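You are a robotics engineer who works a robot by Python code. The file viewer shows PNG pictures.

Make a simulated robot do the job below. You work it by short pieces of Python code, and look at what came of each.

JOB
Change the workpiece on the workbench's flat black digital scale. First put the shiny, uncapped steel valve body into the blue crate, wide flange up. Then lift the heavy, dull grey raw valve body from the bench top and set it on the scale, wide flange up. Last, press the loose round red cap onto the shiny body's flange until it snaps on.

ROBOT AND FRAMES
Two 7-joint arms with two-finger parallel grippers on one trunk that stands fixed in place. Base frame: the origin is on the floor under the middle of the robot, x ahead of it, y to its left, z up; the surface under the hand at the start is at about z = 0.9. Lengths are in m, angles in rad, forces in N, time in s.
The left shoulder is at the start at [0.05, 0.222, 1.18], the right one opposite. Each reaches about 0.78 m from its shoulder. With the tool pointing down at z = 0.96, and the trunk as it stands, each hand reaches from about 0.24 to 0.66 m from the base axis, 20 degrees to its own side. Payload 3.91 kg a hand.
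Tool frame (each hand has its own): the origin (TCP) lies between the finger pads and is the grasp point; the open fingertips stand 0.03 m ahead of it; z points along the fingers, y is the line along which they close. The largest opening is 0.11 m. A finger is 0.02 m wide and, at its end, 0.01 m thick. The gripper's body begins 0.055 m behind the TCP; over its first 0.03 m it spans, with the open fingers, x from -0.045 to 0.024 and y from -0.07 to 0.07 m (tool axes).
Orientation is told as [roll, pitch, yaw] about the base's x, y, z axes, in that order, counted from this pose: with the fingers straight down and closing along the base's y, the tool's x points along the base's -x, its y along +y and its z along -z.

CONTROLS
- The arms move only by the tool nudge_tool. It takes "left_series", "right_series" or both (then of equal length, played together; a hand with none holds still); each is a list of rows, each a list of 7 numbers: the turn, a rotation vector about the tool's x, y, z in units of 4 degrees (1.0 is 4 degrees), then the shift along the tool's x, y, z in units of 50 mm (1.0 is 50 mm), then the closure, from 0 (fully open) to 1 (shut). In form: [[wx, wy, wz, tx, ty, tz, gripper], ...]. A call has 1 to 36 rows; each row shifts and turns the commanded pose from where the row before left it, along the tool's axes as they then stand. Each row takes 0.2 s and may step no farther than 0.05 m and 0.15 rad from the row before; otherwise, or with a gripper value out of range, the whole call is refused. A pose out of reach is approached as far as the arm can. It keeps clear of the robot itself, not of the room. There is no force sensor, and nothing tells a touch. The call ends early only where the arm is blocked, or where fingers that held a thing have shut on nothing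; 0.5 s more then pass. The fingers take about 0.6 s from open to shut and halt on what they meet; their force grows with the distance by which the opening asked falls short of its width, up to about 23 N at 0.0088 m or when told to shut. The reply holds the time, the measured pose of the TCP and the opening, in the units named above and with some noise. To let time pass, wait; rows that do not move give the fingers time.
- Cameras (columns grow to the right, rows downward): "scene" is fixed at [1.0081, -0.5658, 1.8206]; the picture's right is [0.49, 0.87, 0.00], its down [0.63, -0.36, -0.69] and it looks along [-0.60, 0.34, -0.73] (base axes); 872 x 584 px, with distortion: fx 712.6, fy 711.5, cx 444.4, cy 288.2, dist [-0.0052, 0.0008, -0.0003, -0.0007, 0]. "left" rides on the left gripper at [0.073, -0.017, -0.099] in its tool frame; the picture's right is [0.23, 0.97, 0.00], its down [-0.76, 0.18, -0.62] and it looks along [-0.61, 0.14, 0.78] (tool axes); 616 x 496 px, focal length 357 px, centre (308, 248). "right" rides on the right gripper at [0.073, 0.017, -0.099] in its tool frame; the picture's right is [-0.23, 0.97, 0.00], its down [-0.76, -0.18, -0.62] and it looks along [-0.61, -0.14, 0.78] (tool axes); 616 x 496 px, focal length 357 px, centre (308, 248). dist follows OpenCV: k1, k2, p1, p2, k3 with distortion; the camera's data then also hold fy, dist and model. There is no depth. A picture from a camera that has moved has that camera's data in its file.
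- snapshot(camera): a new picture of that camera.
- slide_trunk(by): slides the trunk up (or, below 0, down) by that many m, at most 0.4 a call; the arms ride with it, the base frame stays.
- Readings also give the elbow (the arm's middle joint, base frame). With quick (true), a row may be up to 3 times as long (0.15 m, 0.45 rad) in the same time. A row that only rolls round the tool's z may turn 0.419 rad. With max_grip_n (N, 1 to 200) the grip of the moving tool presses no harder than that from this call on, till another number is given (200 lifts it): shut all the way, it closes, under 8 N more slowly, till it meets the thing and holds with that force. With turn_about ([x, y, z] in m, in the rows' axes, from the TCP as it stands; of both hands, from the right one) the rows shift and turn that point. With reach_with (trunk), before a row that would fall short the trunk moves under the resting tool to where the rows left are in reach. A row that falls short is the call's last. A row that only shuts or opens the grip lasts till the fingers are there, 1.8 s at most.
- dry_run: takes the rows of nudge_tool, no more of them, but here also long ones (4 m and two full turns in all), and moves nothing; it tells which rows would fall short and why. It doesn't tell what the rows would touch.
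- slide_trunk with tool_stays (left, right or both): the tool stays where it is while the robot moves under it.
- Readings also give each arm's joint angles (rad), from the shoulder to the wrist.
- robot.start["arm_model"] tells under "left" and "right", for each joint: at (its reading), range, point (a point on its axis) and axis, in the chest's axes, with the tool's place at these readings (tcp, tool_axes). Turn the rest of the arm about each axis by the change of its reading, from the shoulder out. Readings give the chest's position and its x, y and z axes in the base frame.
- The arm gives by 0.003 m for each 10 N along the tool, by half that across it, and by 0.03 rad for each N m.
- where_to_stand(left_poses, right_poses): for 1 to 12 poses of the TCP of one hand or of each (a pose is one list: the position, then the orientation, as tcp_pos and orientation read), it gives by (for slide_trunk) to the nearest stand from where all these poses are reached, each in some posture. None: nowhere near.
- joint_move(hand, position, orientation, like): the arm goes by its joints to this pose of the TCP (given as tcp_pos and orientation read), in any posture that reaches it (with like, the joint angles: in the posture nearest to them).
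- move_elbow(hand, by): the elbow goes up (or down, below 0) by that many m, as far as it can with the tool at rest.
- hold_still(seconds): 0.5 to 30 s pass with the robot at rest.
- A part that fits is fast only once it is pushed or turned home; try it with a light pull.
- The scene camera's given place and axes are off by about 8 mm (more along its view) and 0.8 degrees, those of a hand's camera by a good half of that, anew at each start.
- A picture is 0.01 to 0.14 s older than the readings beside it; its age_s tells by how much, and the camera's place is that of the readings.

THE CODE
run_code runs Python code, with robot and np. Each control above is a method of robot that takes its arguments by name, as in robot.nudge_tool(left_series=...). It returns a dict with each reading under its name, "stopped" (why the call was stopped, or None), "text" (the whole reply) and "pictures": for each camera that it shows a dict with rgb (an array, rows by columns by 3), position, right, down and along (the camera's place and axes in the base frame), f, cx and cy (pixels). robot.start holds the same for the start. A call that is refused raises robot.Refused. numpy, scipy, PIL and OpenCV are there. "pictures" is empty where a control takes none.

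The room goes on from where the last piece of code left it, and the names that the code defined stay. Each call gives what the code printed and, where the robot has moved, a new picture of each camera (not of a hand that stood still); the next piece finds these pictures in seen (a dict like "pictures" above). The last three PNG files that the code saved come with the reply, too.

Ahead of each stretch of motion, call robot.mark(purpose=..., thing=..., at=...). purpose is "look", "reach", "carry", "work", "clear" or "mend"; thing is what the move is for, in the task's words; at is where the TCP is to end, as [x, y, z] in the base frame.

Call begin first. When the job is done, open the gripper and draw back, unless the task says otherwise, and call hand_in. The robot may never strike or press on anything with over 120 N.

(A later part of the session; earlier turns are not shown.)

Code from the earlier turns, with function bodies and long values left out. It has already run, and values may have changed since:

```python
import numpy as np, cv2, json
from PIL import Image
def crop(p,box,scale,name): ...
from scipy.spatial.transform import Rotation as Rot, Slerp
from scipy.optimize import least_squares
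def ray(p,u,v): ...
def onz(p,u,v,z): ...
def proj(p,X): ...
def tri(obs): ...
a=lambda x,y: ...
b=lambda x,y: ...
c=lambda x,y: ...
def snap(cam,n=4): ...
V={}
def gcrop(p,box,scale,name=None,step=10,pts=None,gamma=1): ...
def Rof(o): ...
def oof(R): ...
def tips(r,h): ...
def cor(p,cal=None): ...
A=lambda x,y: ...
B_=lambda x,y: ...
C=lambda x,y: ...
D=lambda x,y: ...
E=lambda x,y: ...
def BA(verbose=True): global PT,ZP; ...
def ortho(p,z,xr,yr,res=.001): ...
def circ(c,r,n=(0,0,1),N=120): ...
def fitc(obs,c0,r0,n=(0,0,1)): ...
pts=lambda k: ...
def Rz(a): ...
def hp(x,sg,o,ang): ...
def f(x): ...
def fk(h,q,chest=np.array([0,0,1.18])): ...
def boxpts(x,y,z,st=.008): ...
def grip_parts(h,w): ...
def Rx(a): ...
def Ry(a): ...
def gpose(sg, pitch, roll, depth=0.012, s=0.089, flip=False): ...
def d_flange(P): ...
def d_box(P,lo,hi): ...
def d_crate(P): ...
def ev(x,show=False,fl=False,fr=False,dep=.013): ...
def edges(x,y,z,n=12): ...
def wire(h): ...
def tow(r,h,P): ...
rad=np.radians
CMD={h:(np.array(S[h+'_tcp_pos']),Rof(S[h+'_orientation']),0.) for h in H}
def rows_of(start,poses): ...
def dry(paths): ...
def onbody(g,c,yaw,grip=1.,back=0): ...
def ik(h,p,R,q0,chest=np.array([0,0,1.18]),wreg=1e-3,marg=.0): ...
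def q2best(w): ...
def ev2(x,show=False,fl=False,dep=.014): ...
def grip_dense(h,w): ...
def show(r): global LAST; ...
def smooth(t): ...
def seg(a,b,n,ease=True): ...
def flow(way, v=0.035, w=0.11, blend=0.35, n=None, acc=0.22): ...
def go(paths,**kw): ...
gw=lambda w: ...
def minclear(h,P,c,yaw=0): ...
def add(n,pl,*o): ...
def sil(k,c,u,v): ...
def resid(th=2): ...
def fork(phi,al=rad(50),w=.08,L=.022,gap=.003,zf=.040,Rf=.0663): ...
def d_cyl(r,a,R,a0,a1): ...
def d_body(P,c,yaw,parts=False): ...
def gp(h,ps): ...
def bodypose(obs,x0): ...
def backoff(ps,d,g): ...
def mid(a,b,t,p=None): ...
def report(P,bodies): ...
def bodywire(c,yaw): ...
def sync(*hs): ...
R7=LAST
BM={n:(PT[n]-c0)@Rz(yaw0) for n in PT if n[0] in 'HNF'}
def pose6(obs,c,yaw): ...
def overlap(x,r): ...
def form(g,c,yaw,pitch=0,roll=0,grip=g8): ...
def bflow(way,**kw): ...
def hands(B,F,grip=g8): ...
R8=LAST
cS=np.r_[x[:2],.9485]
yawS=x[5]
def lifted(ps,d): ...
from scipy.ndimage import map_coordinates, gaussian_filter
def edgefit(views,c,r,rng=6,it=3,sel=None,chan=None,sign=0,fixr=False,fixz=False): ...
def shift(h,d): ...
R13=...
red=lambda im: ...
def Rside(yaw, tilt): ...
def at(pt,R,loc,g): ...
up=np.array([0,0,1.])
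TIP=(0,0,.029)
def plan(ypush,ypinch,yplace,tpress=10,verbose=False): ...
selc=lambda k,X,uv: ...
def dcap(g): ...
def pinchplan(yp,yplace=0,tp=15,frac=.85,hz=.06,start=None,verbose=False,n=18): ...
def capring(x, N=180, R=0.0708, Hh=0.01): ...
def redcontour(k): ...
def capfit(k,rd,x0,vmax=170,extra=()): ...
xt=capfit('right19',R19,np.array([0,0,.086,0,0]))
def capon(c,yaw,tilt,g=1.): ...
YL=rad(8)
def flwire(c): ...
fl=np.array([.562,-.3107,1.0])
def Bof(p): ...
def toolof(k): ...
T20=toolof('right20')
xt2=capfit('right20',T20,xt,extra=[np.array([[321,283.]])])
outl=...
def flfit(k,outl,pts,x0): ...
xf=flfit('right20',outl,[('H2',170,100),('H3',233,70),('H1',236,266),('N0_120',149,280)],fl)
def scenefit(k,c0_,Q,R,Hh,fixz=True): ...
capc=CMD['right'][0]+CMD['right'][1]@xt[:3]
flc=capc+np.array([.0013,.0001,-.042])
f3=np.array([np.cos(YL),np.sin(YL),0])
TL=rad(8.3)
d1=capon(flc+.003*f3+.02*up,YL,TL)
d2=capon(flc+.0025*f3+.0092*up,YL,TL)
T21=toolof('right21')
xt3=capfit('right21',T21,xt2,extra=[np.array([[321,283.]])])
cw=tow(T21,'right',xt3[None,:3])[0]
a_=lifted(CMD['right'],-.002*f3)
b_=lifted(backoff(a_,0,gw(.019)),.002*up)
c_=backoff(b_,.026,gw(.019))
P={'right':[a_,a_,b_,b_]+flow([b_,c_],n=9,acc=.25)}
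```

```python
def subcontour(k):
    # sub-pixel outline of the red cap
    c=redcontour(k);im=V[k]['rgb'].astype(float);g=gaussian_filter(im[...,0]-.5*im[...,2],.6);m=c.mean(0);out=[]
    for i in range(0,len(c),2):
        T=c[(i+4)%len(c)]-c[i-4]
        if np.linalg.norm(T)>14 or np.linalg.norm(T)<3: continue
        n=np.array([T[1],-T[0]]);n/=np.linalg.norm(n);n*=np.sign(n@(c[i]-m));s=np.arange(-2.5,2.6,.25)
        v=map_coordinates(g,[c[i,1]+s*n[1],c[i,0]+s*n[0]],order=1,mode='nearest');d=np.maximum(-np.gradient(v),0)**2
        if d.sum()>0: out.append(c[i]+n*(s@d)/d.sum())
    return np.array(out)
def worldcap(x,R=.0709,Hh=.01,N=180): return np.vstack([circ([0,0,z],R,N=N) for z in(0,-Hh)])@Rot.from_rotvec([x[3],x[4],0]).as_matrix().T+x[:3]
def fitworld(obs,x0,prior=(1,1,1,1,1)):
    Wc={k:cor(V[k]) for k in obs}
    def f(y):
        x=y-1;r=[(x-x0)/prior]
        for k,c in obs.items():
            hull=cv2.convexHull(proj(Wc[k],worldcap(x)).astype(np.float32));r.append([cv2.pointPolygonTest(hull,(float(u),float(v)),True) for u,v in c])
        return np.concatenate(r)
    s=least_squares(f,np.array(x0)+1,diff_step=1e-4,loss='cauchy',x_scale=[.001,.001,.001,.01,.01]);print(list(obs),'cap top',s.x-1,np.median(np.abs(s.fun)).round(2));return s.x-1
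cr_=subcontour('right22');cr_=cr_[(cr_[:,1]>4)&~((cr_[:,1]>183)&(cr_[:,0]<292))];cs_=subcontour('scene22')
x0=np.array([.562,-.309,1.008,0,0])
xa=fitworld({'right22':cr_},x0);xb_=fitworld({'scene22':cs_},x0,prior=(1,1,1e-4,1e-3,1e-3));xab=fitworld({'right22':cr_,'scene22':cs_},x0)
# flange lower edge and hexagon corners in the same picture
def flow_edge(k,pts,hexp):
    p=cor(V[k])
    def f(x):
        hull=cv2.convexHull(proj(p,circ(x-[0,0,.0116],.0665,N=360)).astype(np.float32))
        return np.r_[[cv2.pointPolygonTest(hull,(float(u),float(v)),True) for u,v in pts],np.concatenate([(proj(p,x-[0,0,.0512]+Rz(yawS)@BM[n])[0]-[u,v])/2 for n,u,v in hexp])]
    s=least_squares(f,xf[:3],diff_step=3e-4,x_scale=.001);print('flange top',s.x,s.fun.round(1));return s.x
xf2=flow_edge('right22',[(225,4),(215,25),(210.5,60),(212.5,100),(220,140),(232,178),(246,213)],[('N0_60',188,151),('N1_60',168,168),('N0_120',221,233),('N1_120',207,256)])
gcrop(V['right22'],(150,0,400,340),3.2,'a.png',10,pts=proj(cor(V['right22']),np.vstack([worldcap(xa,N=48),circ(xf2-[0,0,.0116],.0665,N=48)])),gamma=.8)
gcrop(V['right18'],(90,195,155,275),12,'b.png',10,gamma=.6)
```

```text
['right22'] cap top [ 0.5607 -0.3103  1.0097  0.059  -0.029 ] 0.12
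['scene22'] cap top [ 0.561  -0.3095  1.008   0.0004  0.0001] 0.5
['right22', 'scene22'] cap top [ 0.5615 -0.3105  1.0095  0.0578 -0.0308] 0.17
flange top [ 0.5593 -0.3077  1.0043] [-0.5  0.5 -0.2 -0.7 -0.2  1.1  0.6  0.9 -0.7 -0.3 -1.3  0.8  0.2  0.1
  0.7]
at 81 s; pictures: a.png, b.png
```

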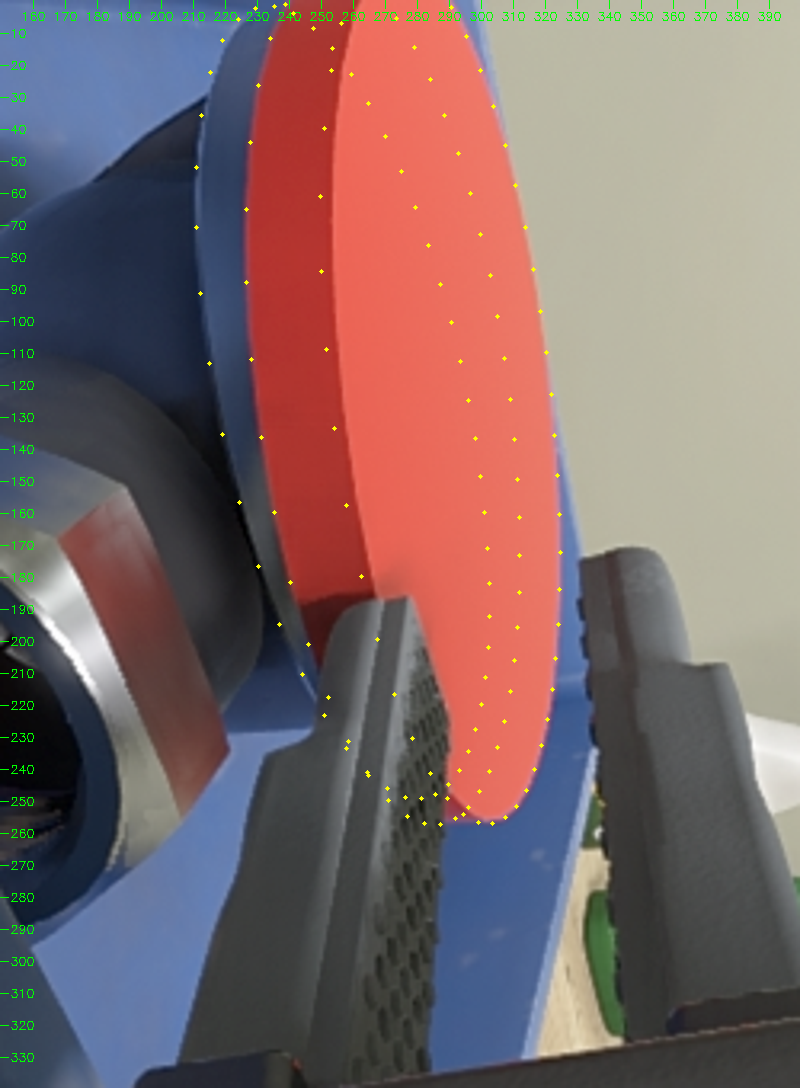

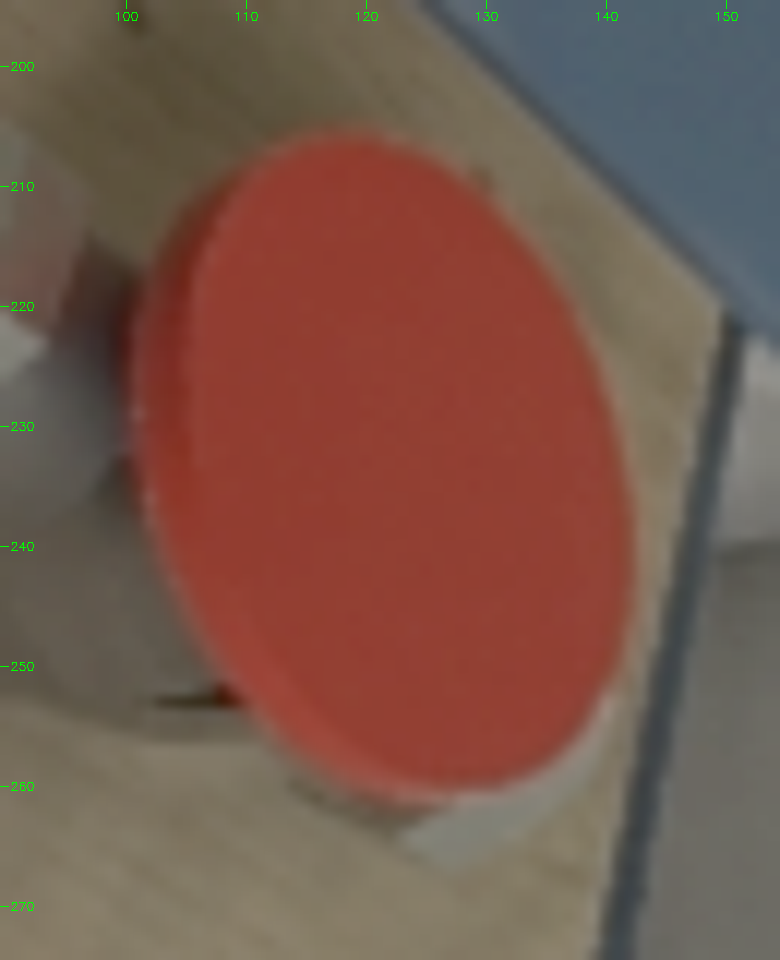

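```python
def topedge(k,vs,u0,u1):
    g=gaussian_filter(V[k]['rgb'].astype(float)[...,1],.7);out=[]
    for v in vs:
        d=np.gradient(g[v,u0:u1]);j=d.argmax();w=np.maximum(d[j-2:j+3],0)**2;out.append((u0+j+(np.arange(-2,3)@w)/w.sum(),v))
    return np.array(out)
te=topedge('right22',range(6,180,5),245,275)
def fitworld2(obs,tops,x0,prior):
    Wc={k:cor(V[k]) for k in list(obs)+list(tops)}
    def f(y):
        x=y-1;r=[(x-x0)/prior];Pw=worldcap(x,x[5],x[6],360)
        for k,c in obs.items():
            hull=cv2.convexHull(proj(Wc[k],Pw).astype(np.float32));r.append([cv2.pointPolygonTest(hull,(float(u),float(v)),True) for u,v in c])
        for k,c in tops.items():
            hull=cv2.convexHull(proj(Wc[k],Pw[:360]).astype(np.float32));r.append([cv2.pointPolygonTest(hull,(float(u),float(v)),True) for u,v in c])
        return np.concatenate(r)
    s=least_squares(f,np.array(x0)+1,diff_step=5e-5,loss='cauchy',x_scale=[.001,.001,.001,.01,.01,.001,.001]);print(list(obs),'cap top',s.x-1,np.median(np.abs(s.fun)).round(2));return s.x-1
xa=fitworld2({'right22':cr_},{'right22':te},np.r_[xa[:5],.0708,.011],np.array([1,1,1,1,1,1e-5,1]))
xs=fitworld2({'scene22':cs_},{},np.r_[.561,-.31,1.008,.05,-.03,.0708,.011],np.array([1,1,1e-5,1,1,1,1e-5]))
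xs_=fitworld2({'scene18':subcontour('scene18')},{},np.r_[.395,-.62,.9113,0,0,.0708,.011],np.array([1,1,1e-5,1,1,1,1e-5]))
gcrop(V['scene22'],(360,350,500,490),7,'b.png',10,pts=proj(cor(V['scene22']),np.vstack([worldcap(xs,xs[5],xs[6],48)[:48]])),gamma=.8)
```

```text
['right22'] cap top [ 0.5624 -0.3107  1.0099  0.061  -0.0204  0.0708  0.0116] 0.09
['scene22'] cap top [ 0.5606 -0.3103  1.008   0.0696 -0.0113  0.0702  0.011 ] 0.31
['scene18'] cap top [ 0.3923 -0.6206  0.9113  0.0114 -0.035   0.0697  0.011 ] 0.15
at 81 s; pictures: b.png
```

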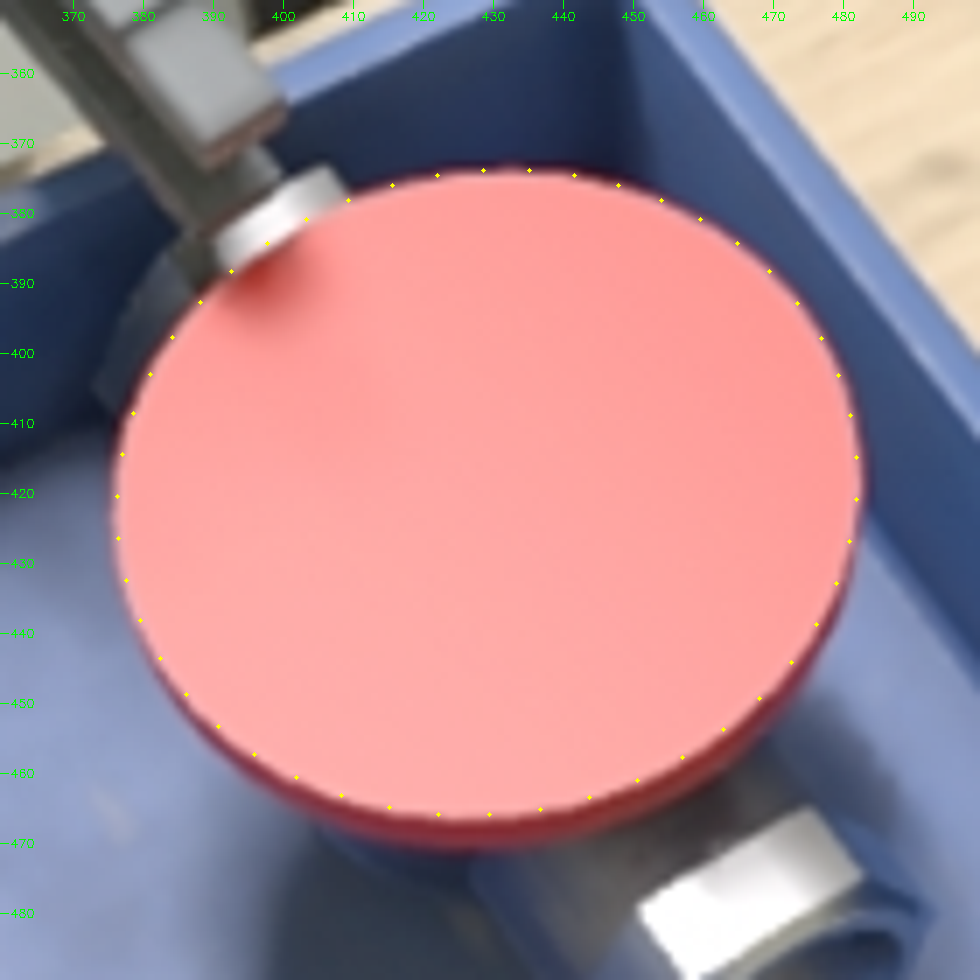

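```python
shift('right',(.0015,.0005,-.0013))
AZ=rad(75);ep=np.array([np.cos(AZ),np.sin(AZ),0]);RN=Rside(AZ-np.pi/2,rad(25));SIDE=(.0098,0,.02)
cc=np.array([.5618,-.3105,.9995])
n_pre=at(cc-.081*ep,RN,SIDE,1.)
m1=mid(CMD['right'],n_pre,.2);m1=at([.487,-.335,1.04],m1[1],TIP,m1[2]);m2=mid(CMD['right'],n_pre,.85);m2=at([.535,-.398,1.035],m2[1],TIP,1.)
P={'right':flow([CMD['right'],m1,m2,n_pre],v=.02,w=.12)}
report(P,[(cS+[0,0,.002],yawS)])
print([int(1000*d_cyl(np.linalg.norm(g[:,:2]-cc[:2],axis=1),g[:,2],.071,.994,1.014)) for g in [gp('right',ps) for ps in P['right']]])
n_end=at(cc-.068*ep,RN,SIDE,1.);RPs=Rside(AZ-np.pi/2,rad(10))
t=dry({'right':P['right']+[n_end,lifted(n_pre,.04*up),at([.562,-.309,1.03],RPs,TIP,1.),at([.562,-.309,.98],RPs,TIP,1.)]})['text'];print(t)
```

```text
right body [15, 17, 23, 25, 24, 24, 25, 27, 29, 21, 14, 14, 14]
right crate 0.03144234420073952 minz 0.9841641472746846
13 every row is in reach
[8, 9, 11, 11, 10, 11, 12, 14, 16, 11, 10, 9, 9]
every row is in reach
at 81 s; pictures: scene
```

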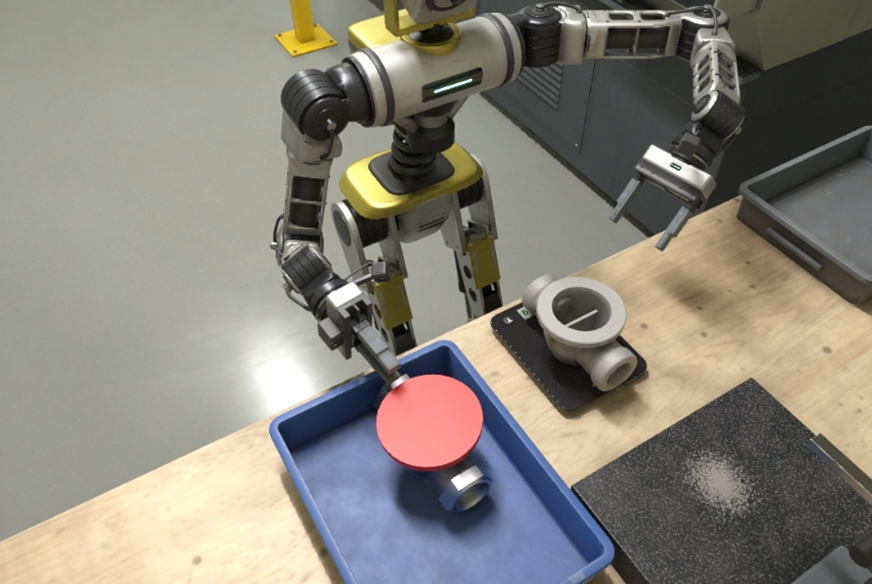

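```python
m1=lifted(m1,[-.003,0,.005]);m2=lifted(m2,[0,-.002,.004])
P={'right':flow([CMD['right'],m1,m2,n_pre],v=.02,w=.12)}
robot.mark(purpose='reach',thing='red cap',at=n_pre[0].tolist())
r=go(P)
V['right23']=snap('right',4);V['scene23']=snap('scene',4);R23=LAST
```

```text
stopped: None t 84.1 chest [0.0004, 0.0003, 1.1799]
left [0.4553, 0.1476, 1.0736] w 0.0787 err [-0.0001  0.0002 -0.0002] [-0.004 -0.001 -0.002] q [1.611, 1.077, -1.553, 1.859, 2.136, -0.935, 2.393] elb [0.2058, 0.4757, 1.1884]
right [0.5298, -0.3965, 1.0175] w 0.0 err [-0.0003 -0.0005 -0.0001] [ 0.005 -0.002  0.004] q [0.721, 0.492, 0.049, 1.634, 0.377, -1.939, 1.754] elb [0.2367, -0.3641, 0.9945]
["right joints allow a turn about the tool's z of: [2.269, -5.236]"]
at 84 s; pictures: scene, right
```

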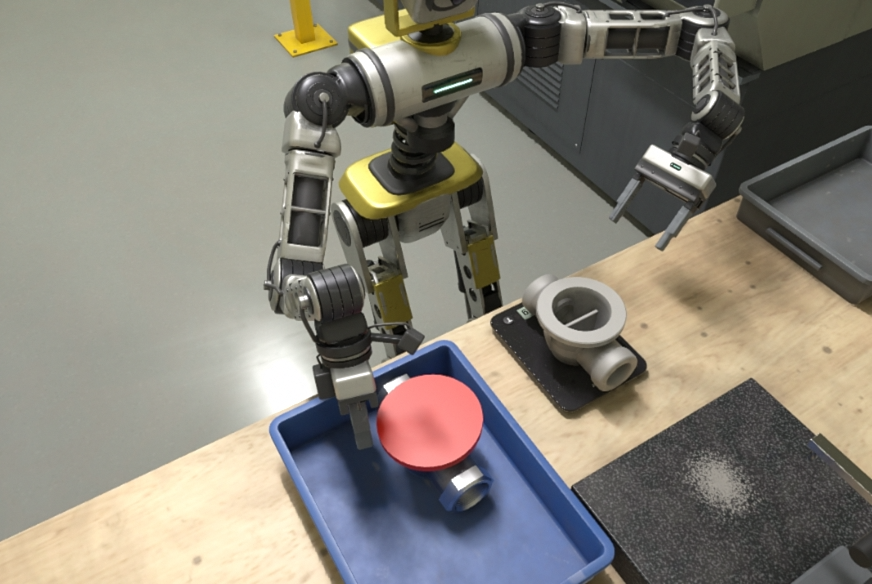

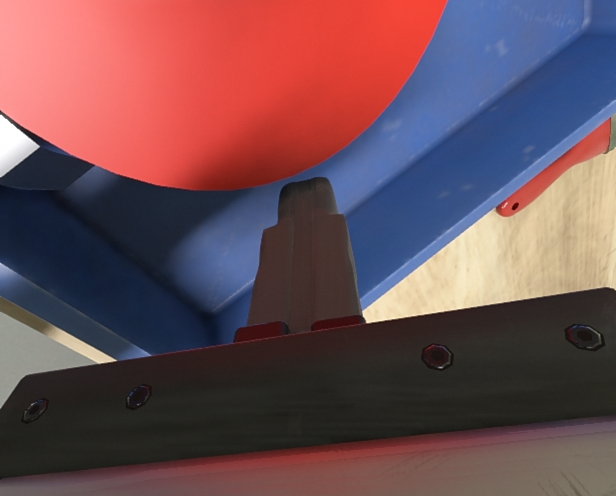

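```python
c23=subcontour('right23');c23=c23[(c23[:,0]>4)&(c23[:,1]>4)]
xn=fitworld2({'right23':c23},{},xa,np.array([1,1,1e-3,1e-3,1e-3,1e-5,1e-5]))
face=tow(R23,'right',np.array([SIDE]))[0];gap=(xn[:3]-face)@ep-.0707;print('gap',gap)
assert .006<gap<.014
n_end=lifted(CMD['right'],(gap+.0025)*ep)
robot.mark(purpose='work',thing='red cap',at=n_end[0].tolist())
r=go({'right':flow([CMD['right'],n_end],n=7,acc=.35)})
V['right24']=snap('right',4);V['scene24']=snap('scene',6);R24=LAST
c24=subcontour('right24');c24=c24[(c24[:,0]>4)&(c24[:,1]>4)&((c24[:,0]<270)|(c24[:,0]>345))]
xn2=fitworld2({'right24':c24},{},xa,np.array([1,1,1,1,1,1e-5,1e-5]))
xs2=fitworld2({'scene24':subcontour('scene24')},{},xs,np.array([1,1,1,1,1,1e-5,1e-5]))
i1=gcrop(V['scene23'],(350,350,510,520),4,gamma=.8);i2=gcrop(V['scene24'],(350,350,510,520),4,gamma=.8);Image.fromarray(np.hstack([i1,i2])).save('a.png')
```

```text
['right23'] cap top [ 0.5629 -0.3126  1.0077  0.061  -0.0205  0.0708  0.0116] 0.14
gap 0.009003017772881261
stopped: None t 85.7 chest [0.0002, 0.0, 1.1799]
left [0.4558, 0.1469, 1.0738] w 0.0787 err [ 0.0004 -0.0005 -0.    ] [-0.004 -0.001 -0.002] q [1.611, 1.077, -1.553, 1.859, 2.136, -0.935, 2.393] elb [0.2058, 0.4757, 1.1884]
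right [0.5321, -0.3868, 1.019] w 0.0 err [-0.001  -0.0019  0.0014] [ 0.004 -0.004  0.001] q [0.728, 0.473, 0.03, 1.639, 0.36, -1.946, 1.772] elb [0.2401, -0.3578, 0.9963]
["right joints allow a turn about the tool's z of: [2.269, -5.236]"]
['right24'] cap top [ 0.557  -0.3063  0.9977 -0.1578 -0.1468  0.0708  0.0116] 0.17
['scene24'] cap top [ 0.5573 -0.3058  0.9976  0.0478  0.0093  0.0702  0.011 ] 0.29
at 86 s; pictures: scene, right, a.png
```

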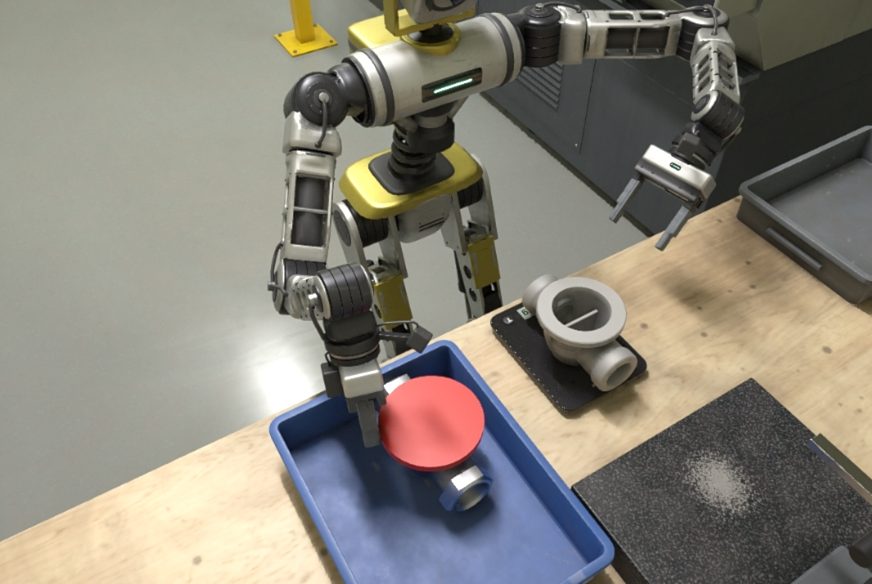

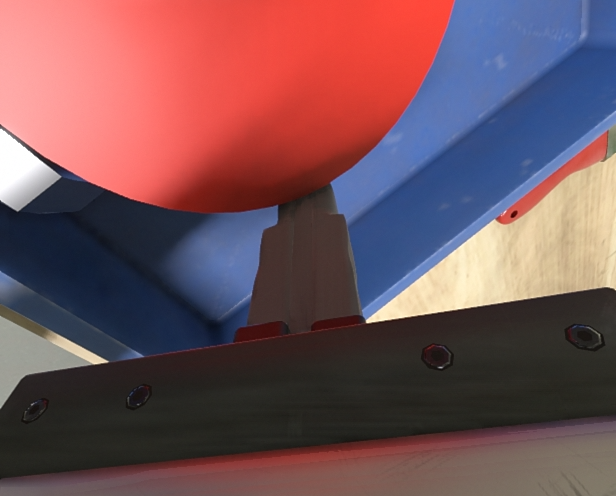

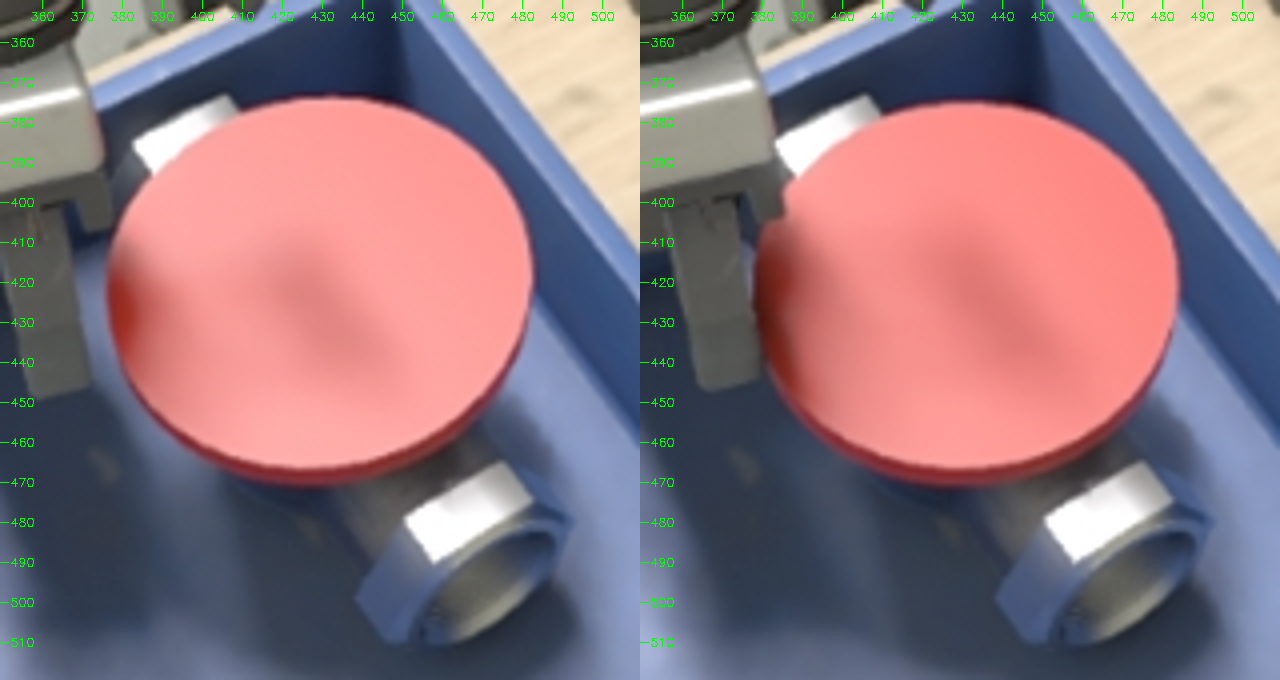

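```python
for k in('scene22','scene23','scene24'):
    c=subcontour(k);c=c[~((c[:,0]<392)&(c[:,1]<410))]
    fitworld2({k:c},{},np.r_[.561,-.31,1.007,.03,-.0,.0702,.011],np.array([1,1,1e-5,1,1,1,1e-5]))
    im=V[k]['rgb'].astype(float);print(im[395:410,450:470].mean((0,1)),im[440:450,450:462].mean((0,1)), im[500:540,380:420].mean((0,1)))
for k,kk,ch in(('scene23','right23',c23),('scene24','right24',c24)):
    c=subcontour(k);c=c[~((c[:,0]<392)&(c[:,1]<410))]
    fitworld2({k:c,kk:ch[::4]},{},np.r_[.561,-.31,1.007,.03,-.0,.0703,.011],np.array([1,1,1,1,1,1e-4,1e-5]))
a1=V['scene23']['rgb'].astype(float);a2=V['scene24']['rgb'].astype(float)
gcrop(np.clip(128+(a2-a1),0,255).astype(np.uint8),(350,350,510,520),6,'a.png')
```

```text
['scene22'] cap top [ 0.5602 -0.3101  1.007   0.0819 -0.0136  0.0701  0.011 ] 0.32
[254.7433 139.8867 135.6267] [254.7    150.0083 146.4917] [110.4625 122.9644 157.5769]
['scene23'] cap top [ 0.5603 -0.3101  1.007   0.0927 -0.0144  0.07    0.011 ] 0.29
[254.7233 139.5567 135.5633] [253.6917 145.3833 141.8583] [ 78.2181  89.0194 116.5687]
['scene24'] cap top [ 0.5626 -0.3087  1.007   0.0523  0.0101  0.0693  0.011 ] 0.28
[254.3767 120.52   115.2933] [239.2333 115.8083 111.6   ] [ 74.3194  84.99   111.4056]
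['scene23', 'right23'] cap top [ 0.5632 -0.3118  1.0122  0.0697  0.0132  0.0694  0.011 ] 0.26
['scene24', 'right24'] cap top [ 0.5627 -0.309   1.0077  0.0296  0.0091  0.0696  0.011 ] 0.22
at 86 s; pictures: a.png
```

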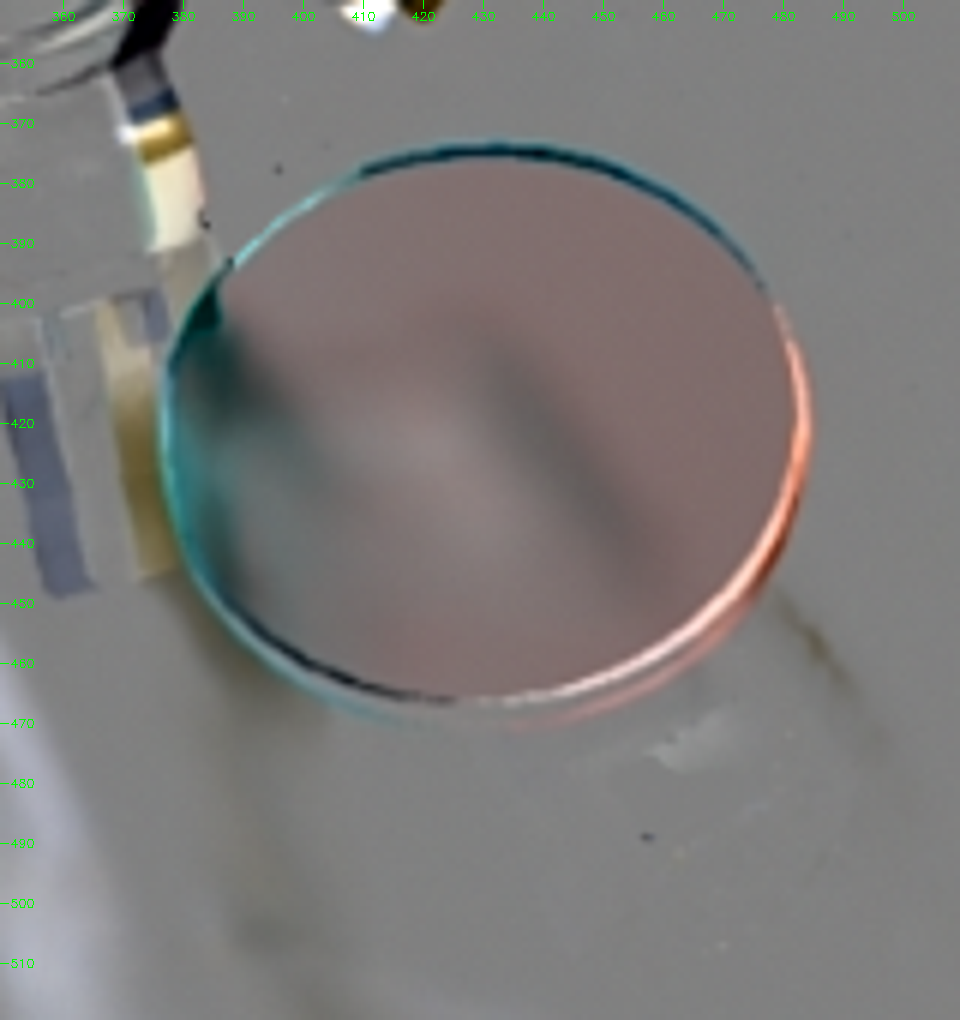

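```python
RPs=Rside(AZ-np.pi/2,rad(10));PC=(0,-.005,.029);ct=np.array([.5625,-.3095,1.006])
hov=at(ct+.014*up,RPs,PC,1.)
a_=lifted(CMD['right'],-.007*ep+.004*up);b_=mid(a_,hov,.3,a_[0]+[0,0,.042])
P={'right':flow([CMD['right'],a_,b_,lifted(hov,.008*up-.012*ep),hov],v=.016)}
print([int(1000*d_cyl(np.linalg.norm(g[:,:2]-ct[:2],axis=1),g[:,2],.0705,.994,1.01)) for g in [gp('right',ps) for ps in P['right']]])
t=dry({'right':P['right']+[lifted(hov,-.04*up)]})['text'];print(t)
robot.mark(purpose='reach',thing='red cap',at=hov[0].tolist())
if t.startswith('every'):
    r=go(P)
    V['right25']=snap('right',4);V['scene25']=snap('scene',6);R25=LAST
    gcrop(V['scene25'],(350,350,510,520),6,'a.png',gamma=.8)
```

```text
[2, 6, 6, 14, 21, 20, 19, 18, 16, 14, 9, 8]
every row is in reach
stopped: None t 88.6 chest [0.0004, 0.0003, 1.1797]
left [0.4559, 0.1471, 1.0738] w 0.0787 err [ 0.0005 -0.0003 -0.    ] [-0.004 -0.001 -0.002] q [1.611, 1.077, -1.553, 1.859, 2.136, -0.935, 2.395] elb [0.2082, 0.4725, 1.1873]
right [0.5618, -0.3097, 1.051] w 0.0 err [-0.0006 -0.0002  0.0016] [ 0.003 -0.002 -0.002] q [1.173, 0.595, -0.618, 1.307, 0.873, -1.974, 2.164] elb [0.2868, -0.3783, 1.0953]
["right joints allow a turn about the tool's z of: [0.873, -5.236]"]
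at 89 s; pictures: scene, right, a.png
```

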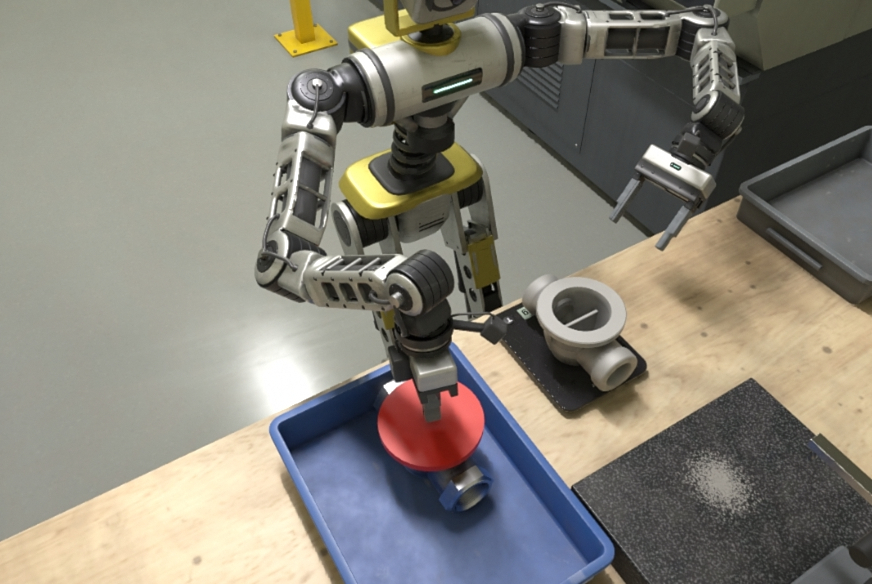

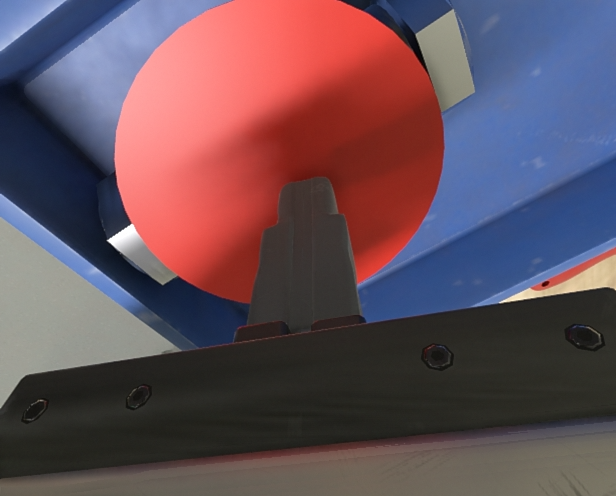

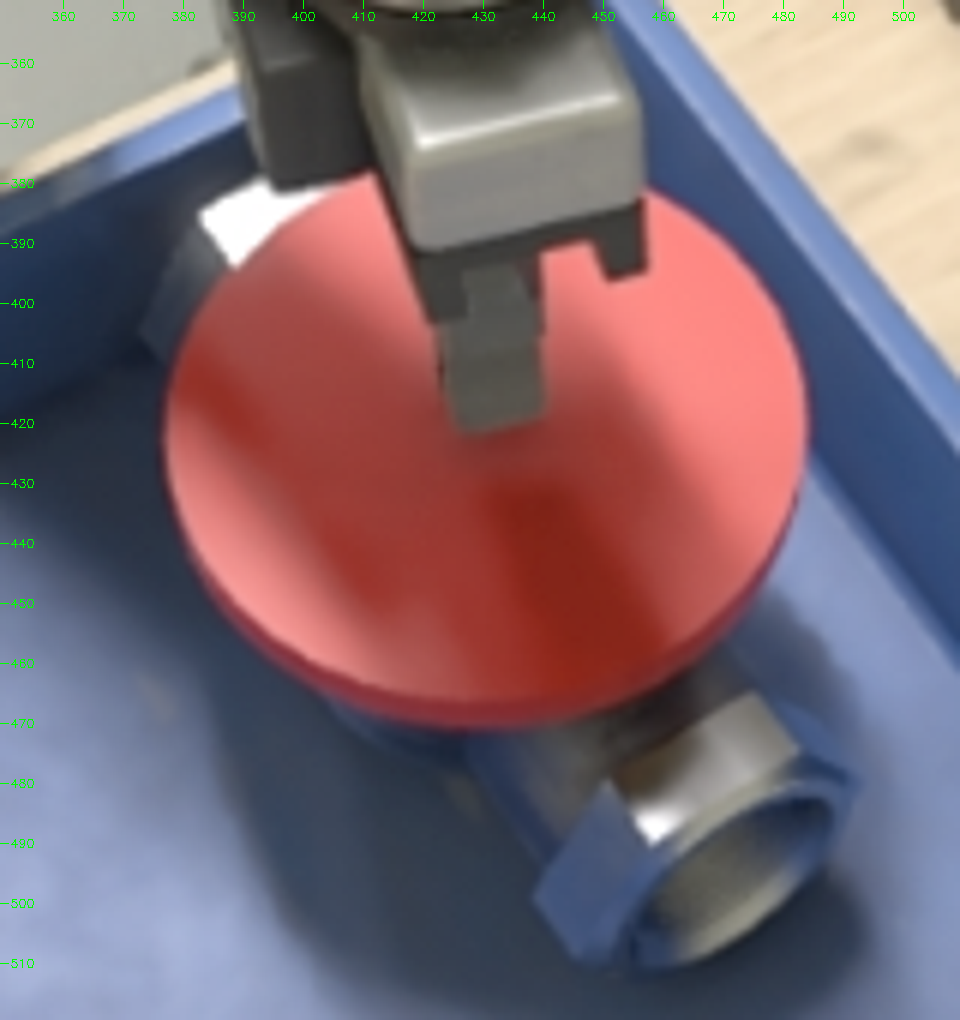

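```python
def handcont(k):
    c=subcontour(k);return c[(c[:,1]>4)&(c[:,0]>4)&~((c[:,0]>235)&(c[:,0]<375)&(c[:,1]>160))&(c[:,1]<330)]
def scont(k):
    c=subcontour(k);return c[~((c[:,0]>388)&(c[:,0]<464)&(c[:,1]<440))]
x25=fitworld2({'right25':handcont('right25')},{},np.r_[.562,-.31,1.007,.02,0,.0703,.011],np.array([1,1,1,1,1,1e-5,1e-5]))
x25b=fitworld2({'right25':handcont('right25')[::3],'scene25':scont('scene25')},{},np.r_[.562,-.31,1.007,.02,0,.0703,.011],np.array([1,1,1,1,1,1e-5,1e-5]))
def refine(k,pts):
    g=cv2.cvtColor(V[k]['rgb'],cv2.COLOR_RGB2GRAY);return cv2.cornerSubPix(g,np.array(pts,np.float32).reshape(-1,1,2),(3,3),(-1,-1),(3,40,.01))[:,0]
def bodyfit(k,names,pts):
    q=refine(k,pts);p=cor(V[k])
    s=least_squares(lambda x:np.concatenate([proj(p,x[:3]-[0,0,.0512]+Rz(x[3])@BM[n])[0]-u for n,u in zip(names,q)]),[.562,-.31,1.002,yawS]);print('flange top',s.x,s.fun.round(1));return s.x
b25=bodyfit('right25',['N1_60','N1_120','N0_60'],[(107,240),(164,285),(132,224)]) 
BM['F1_60']=BM['N1_60']*[-1,1,1];BM['F1_120']=BM['N1_120']*[-1,1,1]
b25=bodyfit('right25',['N1_60','N1_120','F1_60','F1_120','F0_60'],[(107,240),(164,285),(454,9),(475,92),(416,35)])
# compliance: per-joint springs + chest pitch, from the loaded readings
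def Jv(h,q,pt=None):
    P_,Q,pts,ax=fk(h,q);return np.cross(ax,P_-pts).T,ax.T,P_
data=[(R7,'left',[.0008,.0045,-.0113,.019,.026,.01]),(R7,'right',[.0013,-.0033,-.0118,-.02,.021,-.001]),(R8,'left',[.0034,.0048,-.0128,.021,.016,-.003]),(R8,'right',[.0005,-.0062,-.0126,-.017,.032,-.015]),(R13,'left',[.0006,.0048,-.0145,.023,.032,.004]),(R13,'right',[.0021,-.0052,-.0147,-.021,.027,-.011])]
for rd,h,e in data:
    J,_,_=Jv(h,rd[h+'_joint angles']);print(h,J[2].round(2),e[2])
print('now',Jv('right',LAST['right_joint angles'])[0][2].round(2))
```

```text
['right25'] cap top [ 0.5619 -0.3089  1.0052  0.0006  0.0061  0.0703  0.011 ] 0.17
['right25', 'scene25'] cap top [ 0.5618 -0.3089  1.0053  0.0023  0.0028  0.0703  0.011 ] 0.25
flange top [ 0.5605 -0.308   1.0002  0.0492] [-0.4  0.1  0.1 -0.3  0.3  0.1]
flange top [ 0.5615 -0.3091  1.0014  0.0337] [ 0.1 -0.3  0.1  0.2  0.  -0.4  0.1  0.5 -0.3  0.1]
left [ 0.46 -0.    0.43  0.01  0.05  0.12  0.  ] -0.0113
right [ 0.47 -0.02  0.42  0.04  0.08  0.09 -0.  ] -0.0118
left [ 0.49 -0.02  0.31  0.    0.04  0.12  0.  ] -0.0128
right [ 0.5   0.02  0.31  0.04  0.14  0.01 -0.  ] -0.0126
left [ 0.45 -0.    0.43  0.01  0.05  0.11  0.  ] -0.0145
right [ 0.45 -0.02  0.42  0.04  0.06  0.11 -0.  ] -0.0147
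now [ 0.51  0.03  0.22  0.17 -0.02  0.03  0.  ]
at 89 s; pictures: none, as the robot has not moved
```

```python
NM=['N1_60','N1_120','F1_60','F1_120','F0_60'];cnt=[25]
def capstate(xc0=None):
    cnt[0]+=1;k='right%d'%cnt[0];ks='scene%d'%cnt[0];V[k]=snap('right',4);V[ks]=snap('scene',4)
    x=fitworld2({k:handcont(k)},{},np.r_[.562,-.309,1.005,0,0,.0703,.011],np.array([1,1,1,1,1,1e-5,1e-5]))
    uv=proj(cor(V[k]),np.array([x[:3]-[0.0004,0.0002,.0512+.003]+Rz(.0337)@BM[n] for n in NM]));ok=(uv[:,1]>7)&(uv[:,0]>7)
    b=bodyfit(k,[n for n,o in zip(NM,ok) if o],uv[ok]);print('cap - flange',x[:3]-b[:3]);return k
shift('right',(0,0,.001))
def pressto(z,n): return go({'right':flow([CMD['right'],at(np.r_[.5622,-.3092,z],RPs,PC,1.)],n=n,acc=.3)})
robot.mark(purpose='work',thing='red cap',at=at(np.r_[.5622,-.3092,1.003],RPs,PC,1.)[0].tolist())
r=pressto(.997,8);k=capstate()
```

```text
stopped: None t 90.3 chest [-0.0004, 0.0006, 1.18]
left [0.455, 0.1486, 1.073] w 0.0787 err [-0.0004  0.0012 -0.0008] [-0.006 -0.002 -0.001] q [1.609, 1.077, -1.553, 1.859, 2.136, -0.934, 2.393] elb [0.2098, 0.4757, 1.1866]
right [0.5607, -0.3089, 1.0341] w 0.0 err [-0.0014  0.0003  0.0077] [ 0.006 -0.005 -0.001] q [1.185, 0.658, -0.74, 1.323, 0.97, -1.88, 2.213] elb [0.2822, -0.3924, 1.1017]
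["right joints allow a turn about the tool's z of: [0.873, -5.236]"]
['right26'] cap top [ 0.5636 -0.3095  1.0043  0.0006  0.0048  0.0703  0.011 ] 0.19
flange top [ 0.5636 -0.3095  1.0014  0.034 ] [-0.  -0.2  0.3  0.1  0.1 -0.7  0.   0.9 -0.3 -0. ]
cap - flange [ 0.     -0.      0.0029]
at 90 s; pictures: scene, right
```

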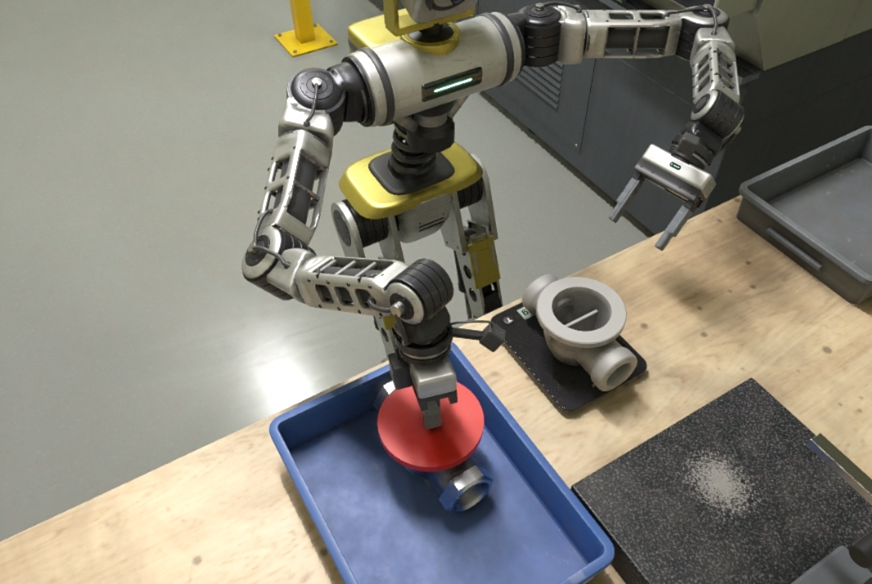

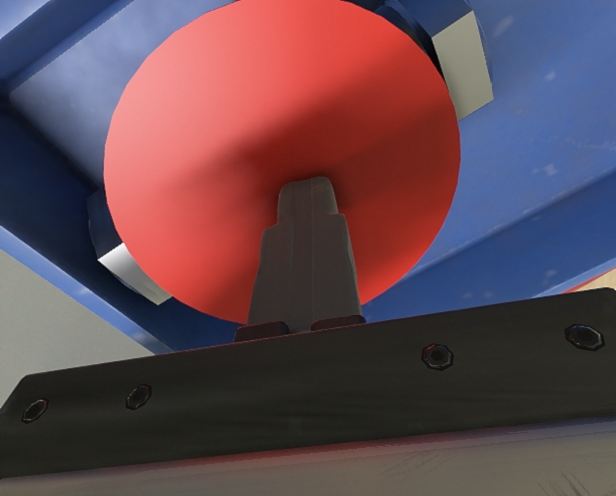

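```python
r=pressto(.986,5);k=capstate()
```

```text
stopped: None t 91.4 chest [-0.0028, 0.0006, 1.1798]
left [0.4528, 0.1471, 1.0737] w 0.0787 err [-0.0026 -0.0003 -0.0001] [-0.006 -0.005  0.   ] q [1.609, 1.077, -1.553, 1.859, 2.136, -0.934, 2.393] elb [0.2098, 0.4757, 1.1866]
right [0.5603, -0.3088, 1.0336] w 0.0 err [-0.0018  0.0004  0.0182] [ 0.003 -0.021 -0.002] q [1.176, 0.661, -0.735, 1.332, 0.965, -1.869, 2.215] elb [0.2808, -0.3951, 1.0994]
["right joints allow a turn about the tool's z of: [0.873, -5.236]"]
['right27'] cap top [ 0.562  -0.3091  1.0045 -0.0007  0.0041  0.0703  0.011 ] 0.19
flange top [ 0.562  -0.3093  1.0016  0.0347] [ 0.1 -0.1  0.1 -0.   0.1 -0.5  0.1  0.7 -0.3 -0. ]
cap - flange [-0.      0.0001  0.0029]
at 91 s; pictures: scene
```

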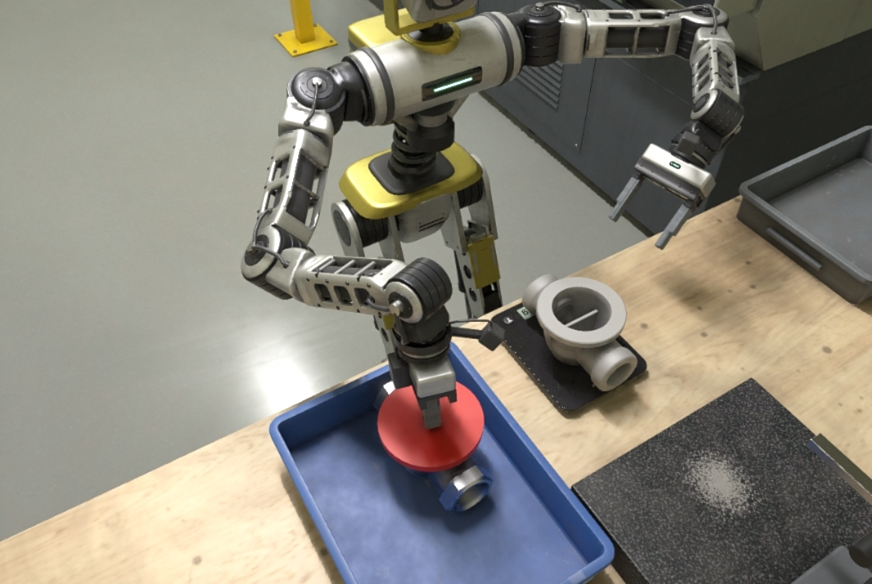

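```python
robot.mark(purpose='clear',thing='red cap',at=at(np.r_[.5622,-.3092,1.019],RPs,PC,1.)[0].tolist())
r=pressto(1.019,5);k=capstate()
gcrop(np.clip(128+2*(V['scene28']['rgb'].astype(float)-V['scene25']['rgb']),0,255).astype(np.uint8),(350,350,510,520),5,'a.png')
```

```text
stopped: None t 92.9 chest [-0.001, 0.0002, 1.1787]
left [0.4571, 0.1467, 1.0739] w 0.0787 err [ 0.0017 -0.0007  0.0001] [-0.006 -0.001 -0.   ] q [1.611, 1.075, -1.553, 1.859, 2.136, -0.935, 2.395] elb [0.2098, 0.4757, 1.1866]
right [0.5621, -0.3086, 1.0501] w 0.0 err [0.     0.0006 0.0017] [ 0.004  0.    -0.001] q [1.258, 0.67, -0.808, 1.302, 1.033, -1.883, 2.231] elb [0.2834, -0.3961, 1.116]
["right joints allow a turn about the tool's z of: [0.873, -5.236]"]
['right28'] cap top [ 0.5637 -0.3103  1.0056  0.0004  0.006   0.0703  0.011 ] 0.19
flange top [ 0.5636 -0.3103  1.0027  0.0344] [-0.  -0.2  0.2  0.1  0.1 -0.4  0.2  0.5 -0.5  0.1]
cap - flange [0.0001 0.     0.0029]
at 93 s; pictures: scene, right, a.png
```

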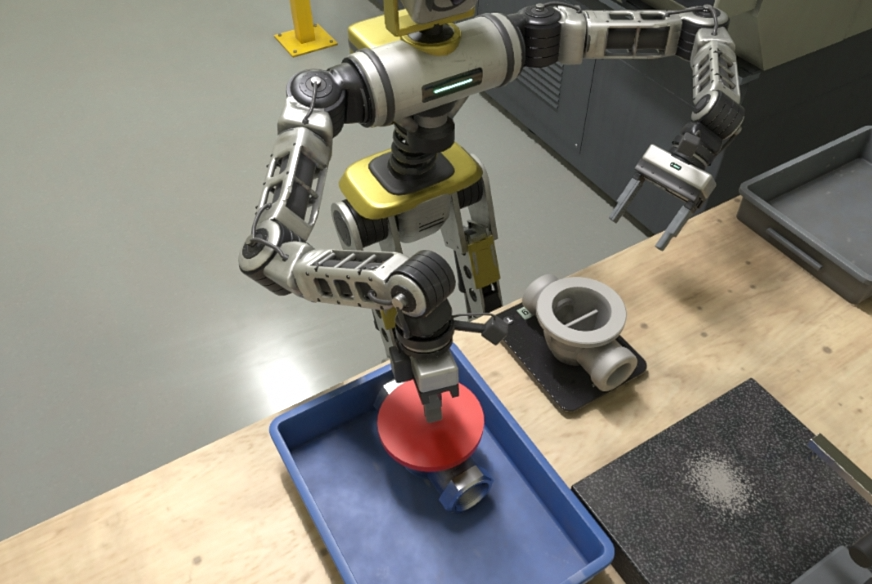

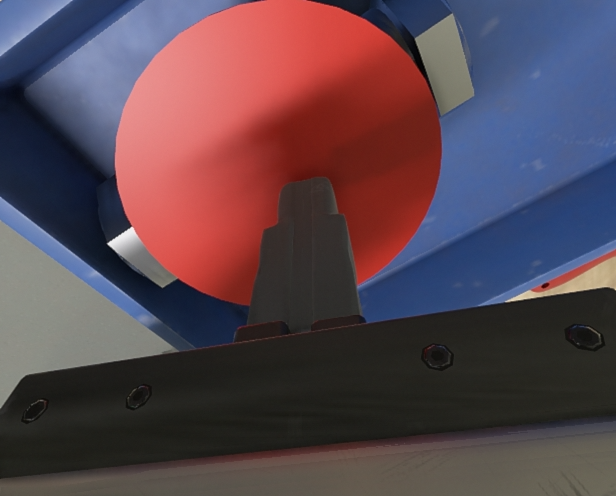

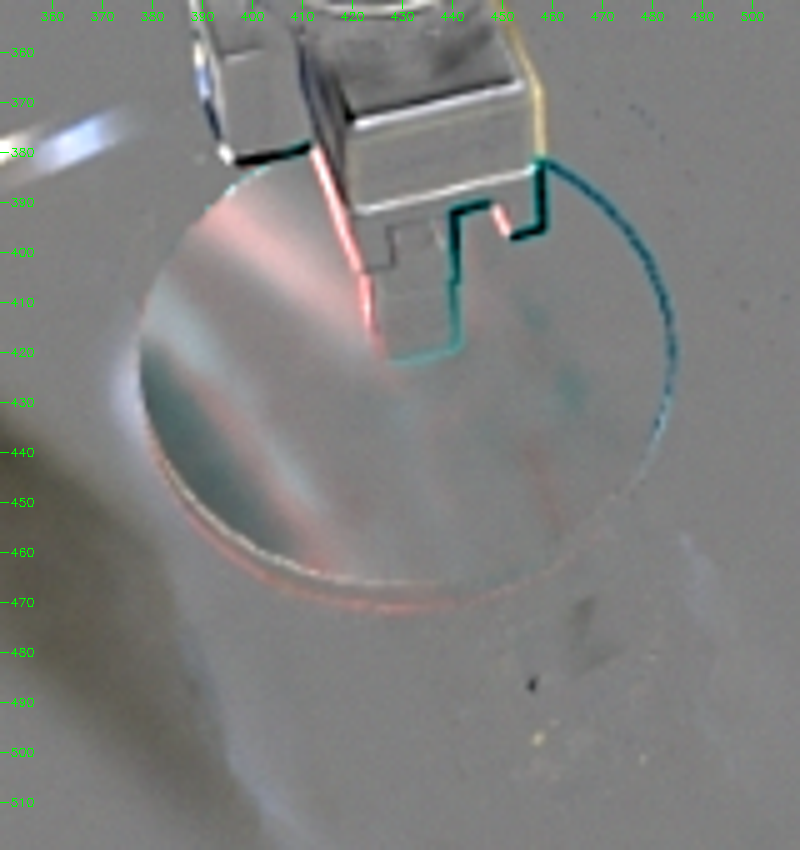

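```python
shift('right',(0,0,.0007))
cB=np.array([.5626,-.3097,.9505]);PH=rad(255)
hk=lambda gap,L=.011:onbody(fork(PH,rad(29),0.,L,gap,.0431,.0703),cB,0,1.)
h0=hk(.004);h1=backoff(hk(.006),.035,1.)
P={'right':flow([CMD['right'],mid(CMD['right'],h1,.9,h1[0]+[0,.005,.008]),h0],v=.016)}
print([int(1000*d_cyl(np.linalg.norm(g[:,:2]-cB[:2],axis=1),g[:,2],.0703,.9936,1.005)) for g in [gp('right',ps) for ps in P['right']]])
report(P,[(cB,yawS)])
robot.mark(purpose='reach',thing='red cap',at=h0[0].tolist())
if min(d_cyl(np.linalg.norm(g[:,:2]-cB[:2],axis=1),g[:,2],.0703,.9936,1.005) for g in [gp('right',ps) for ps in P['right']])>.0028:
    r=go(P)
    V['right29']=snap('right',4);V['scene29']=snap('scene',6);R29=LAST
    c=subcontour('right29');c29=c[(c[:,0]>4)&(c[:,1]>4)&((c[:,0]<265)|(c[:,0]>350))]
    x29=fitworld2({'right29':c29},{},np.r_[.5626,-.3097,1.0046,0,0,.0703,.011],np.array([1,1,1,1e-3,1e-3,1e-5,1e-5]))
    e=np.array([np.cos(PH),np.sin(PH),0]);K=x29[:3]+.0703*e-.011*up
    print('skirt edge in tool',(K-R29['right_tcp_pos'])@Rof(R29['right_orientation']))
```

```text
[12, 11, 9, 8, 7, 6, 10, 12, 7, 2, 3, 4]
right body [15, 14, 13, 11, 10, 10, 15, 17, 11, 5, 5, 5]
right crate 0.06108775667690446 minz 0.9715660945524646
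12 every row is in reach
at 93 s; pictures: scene
```

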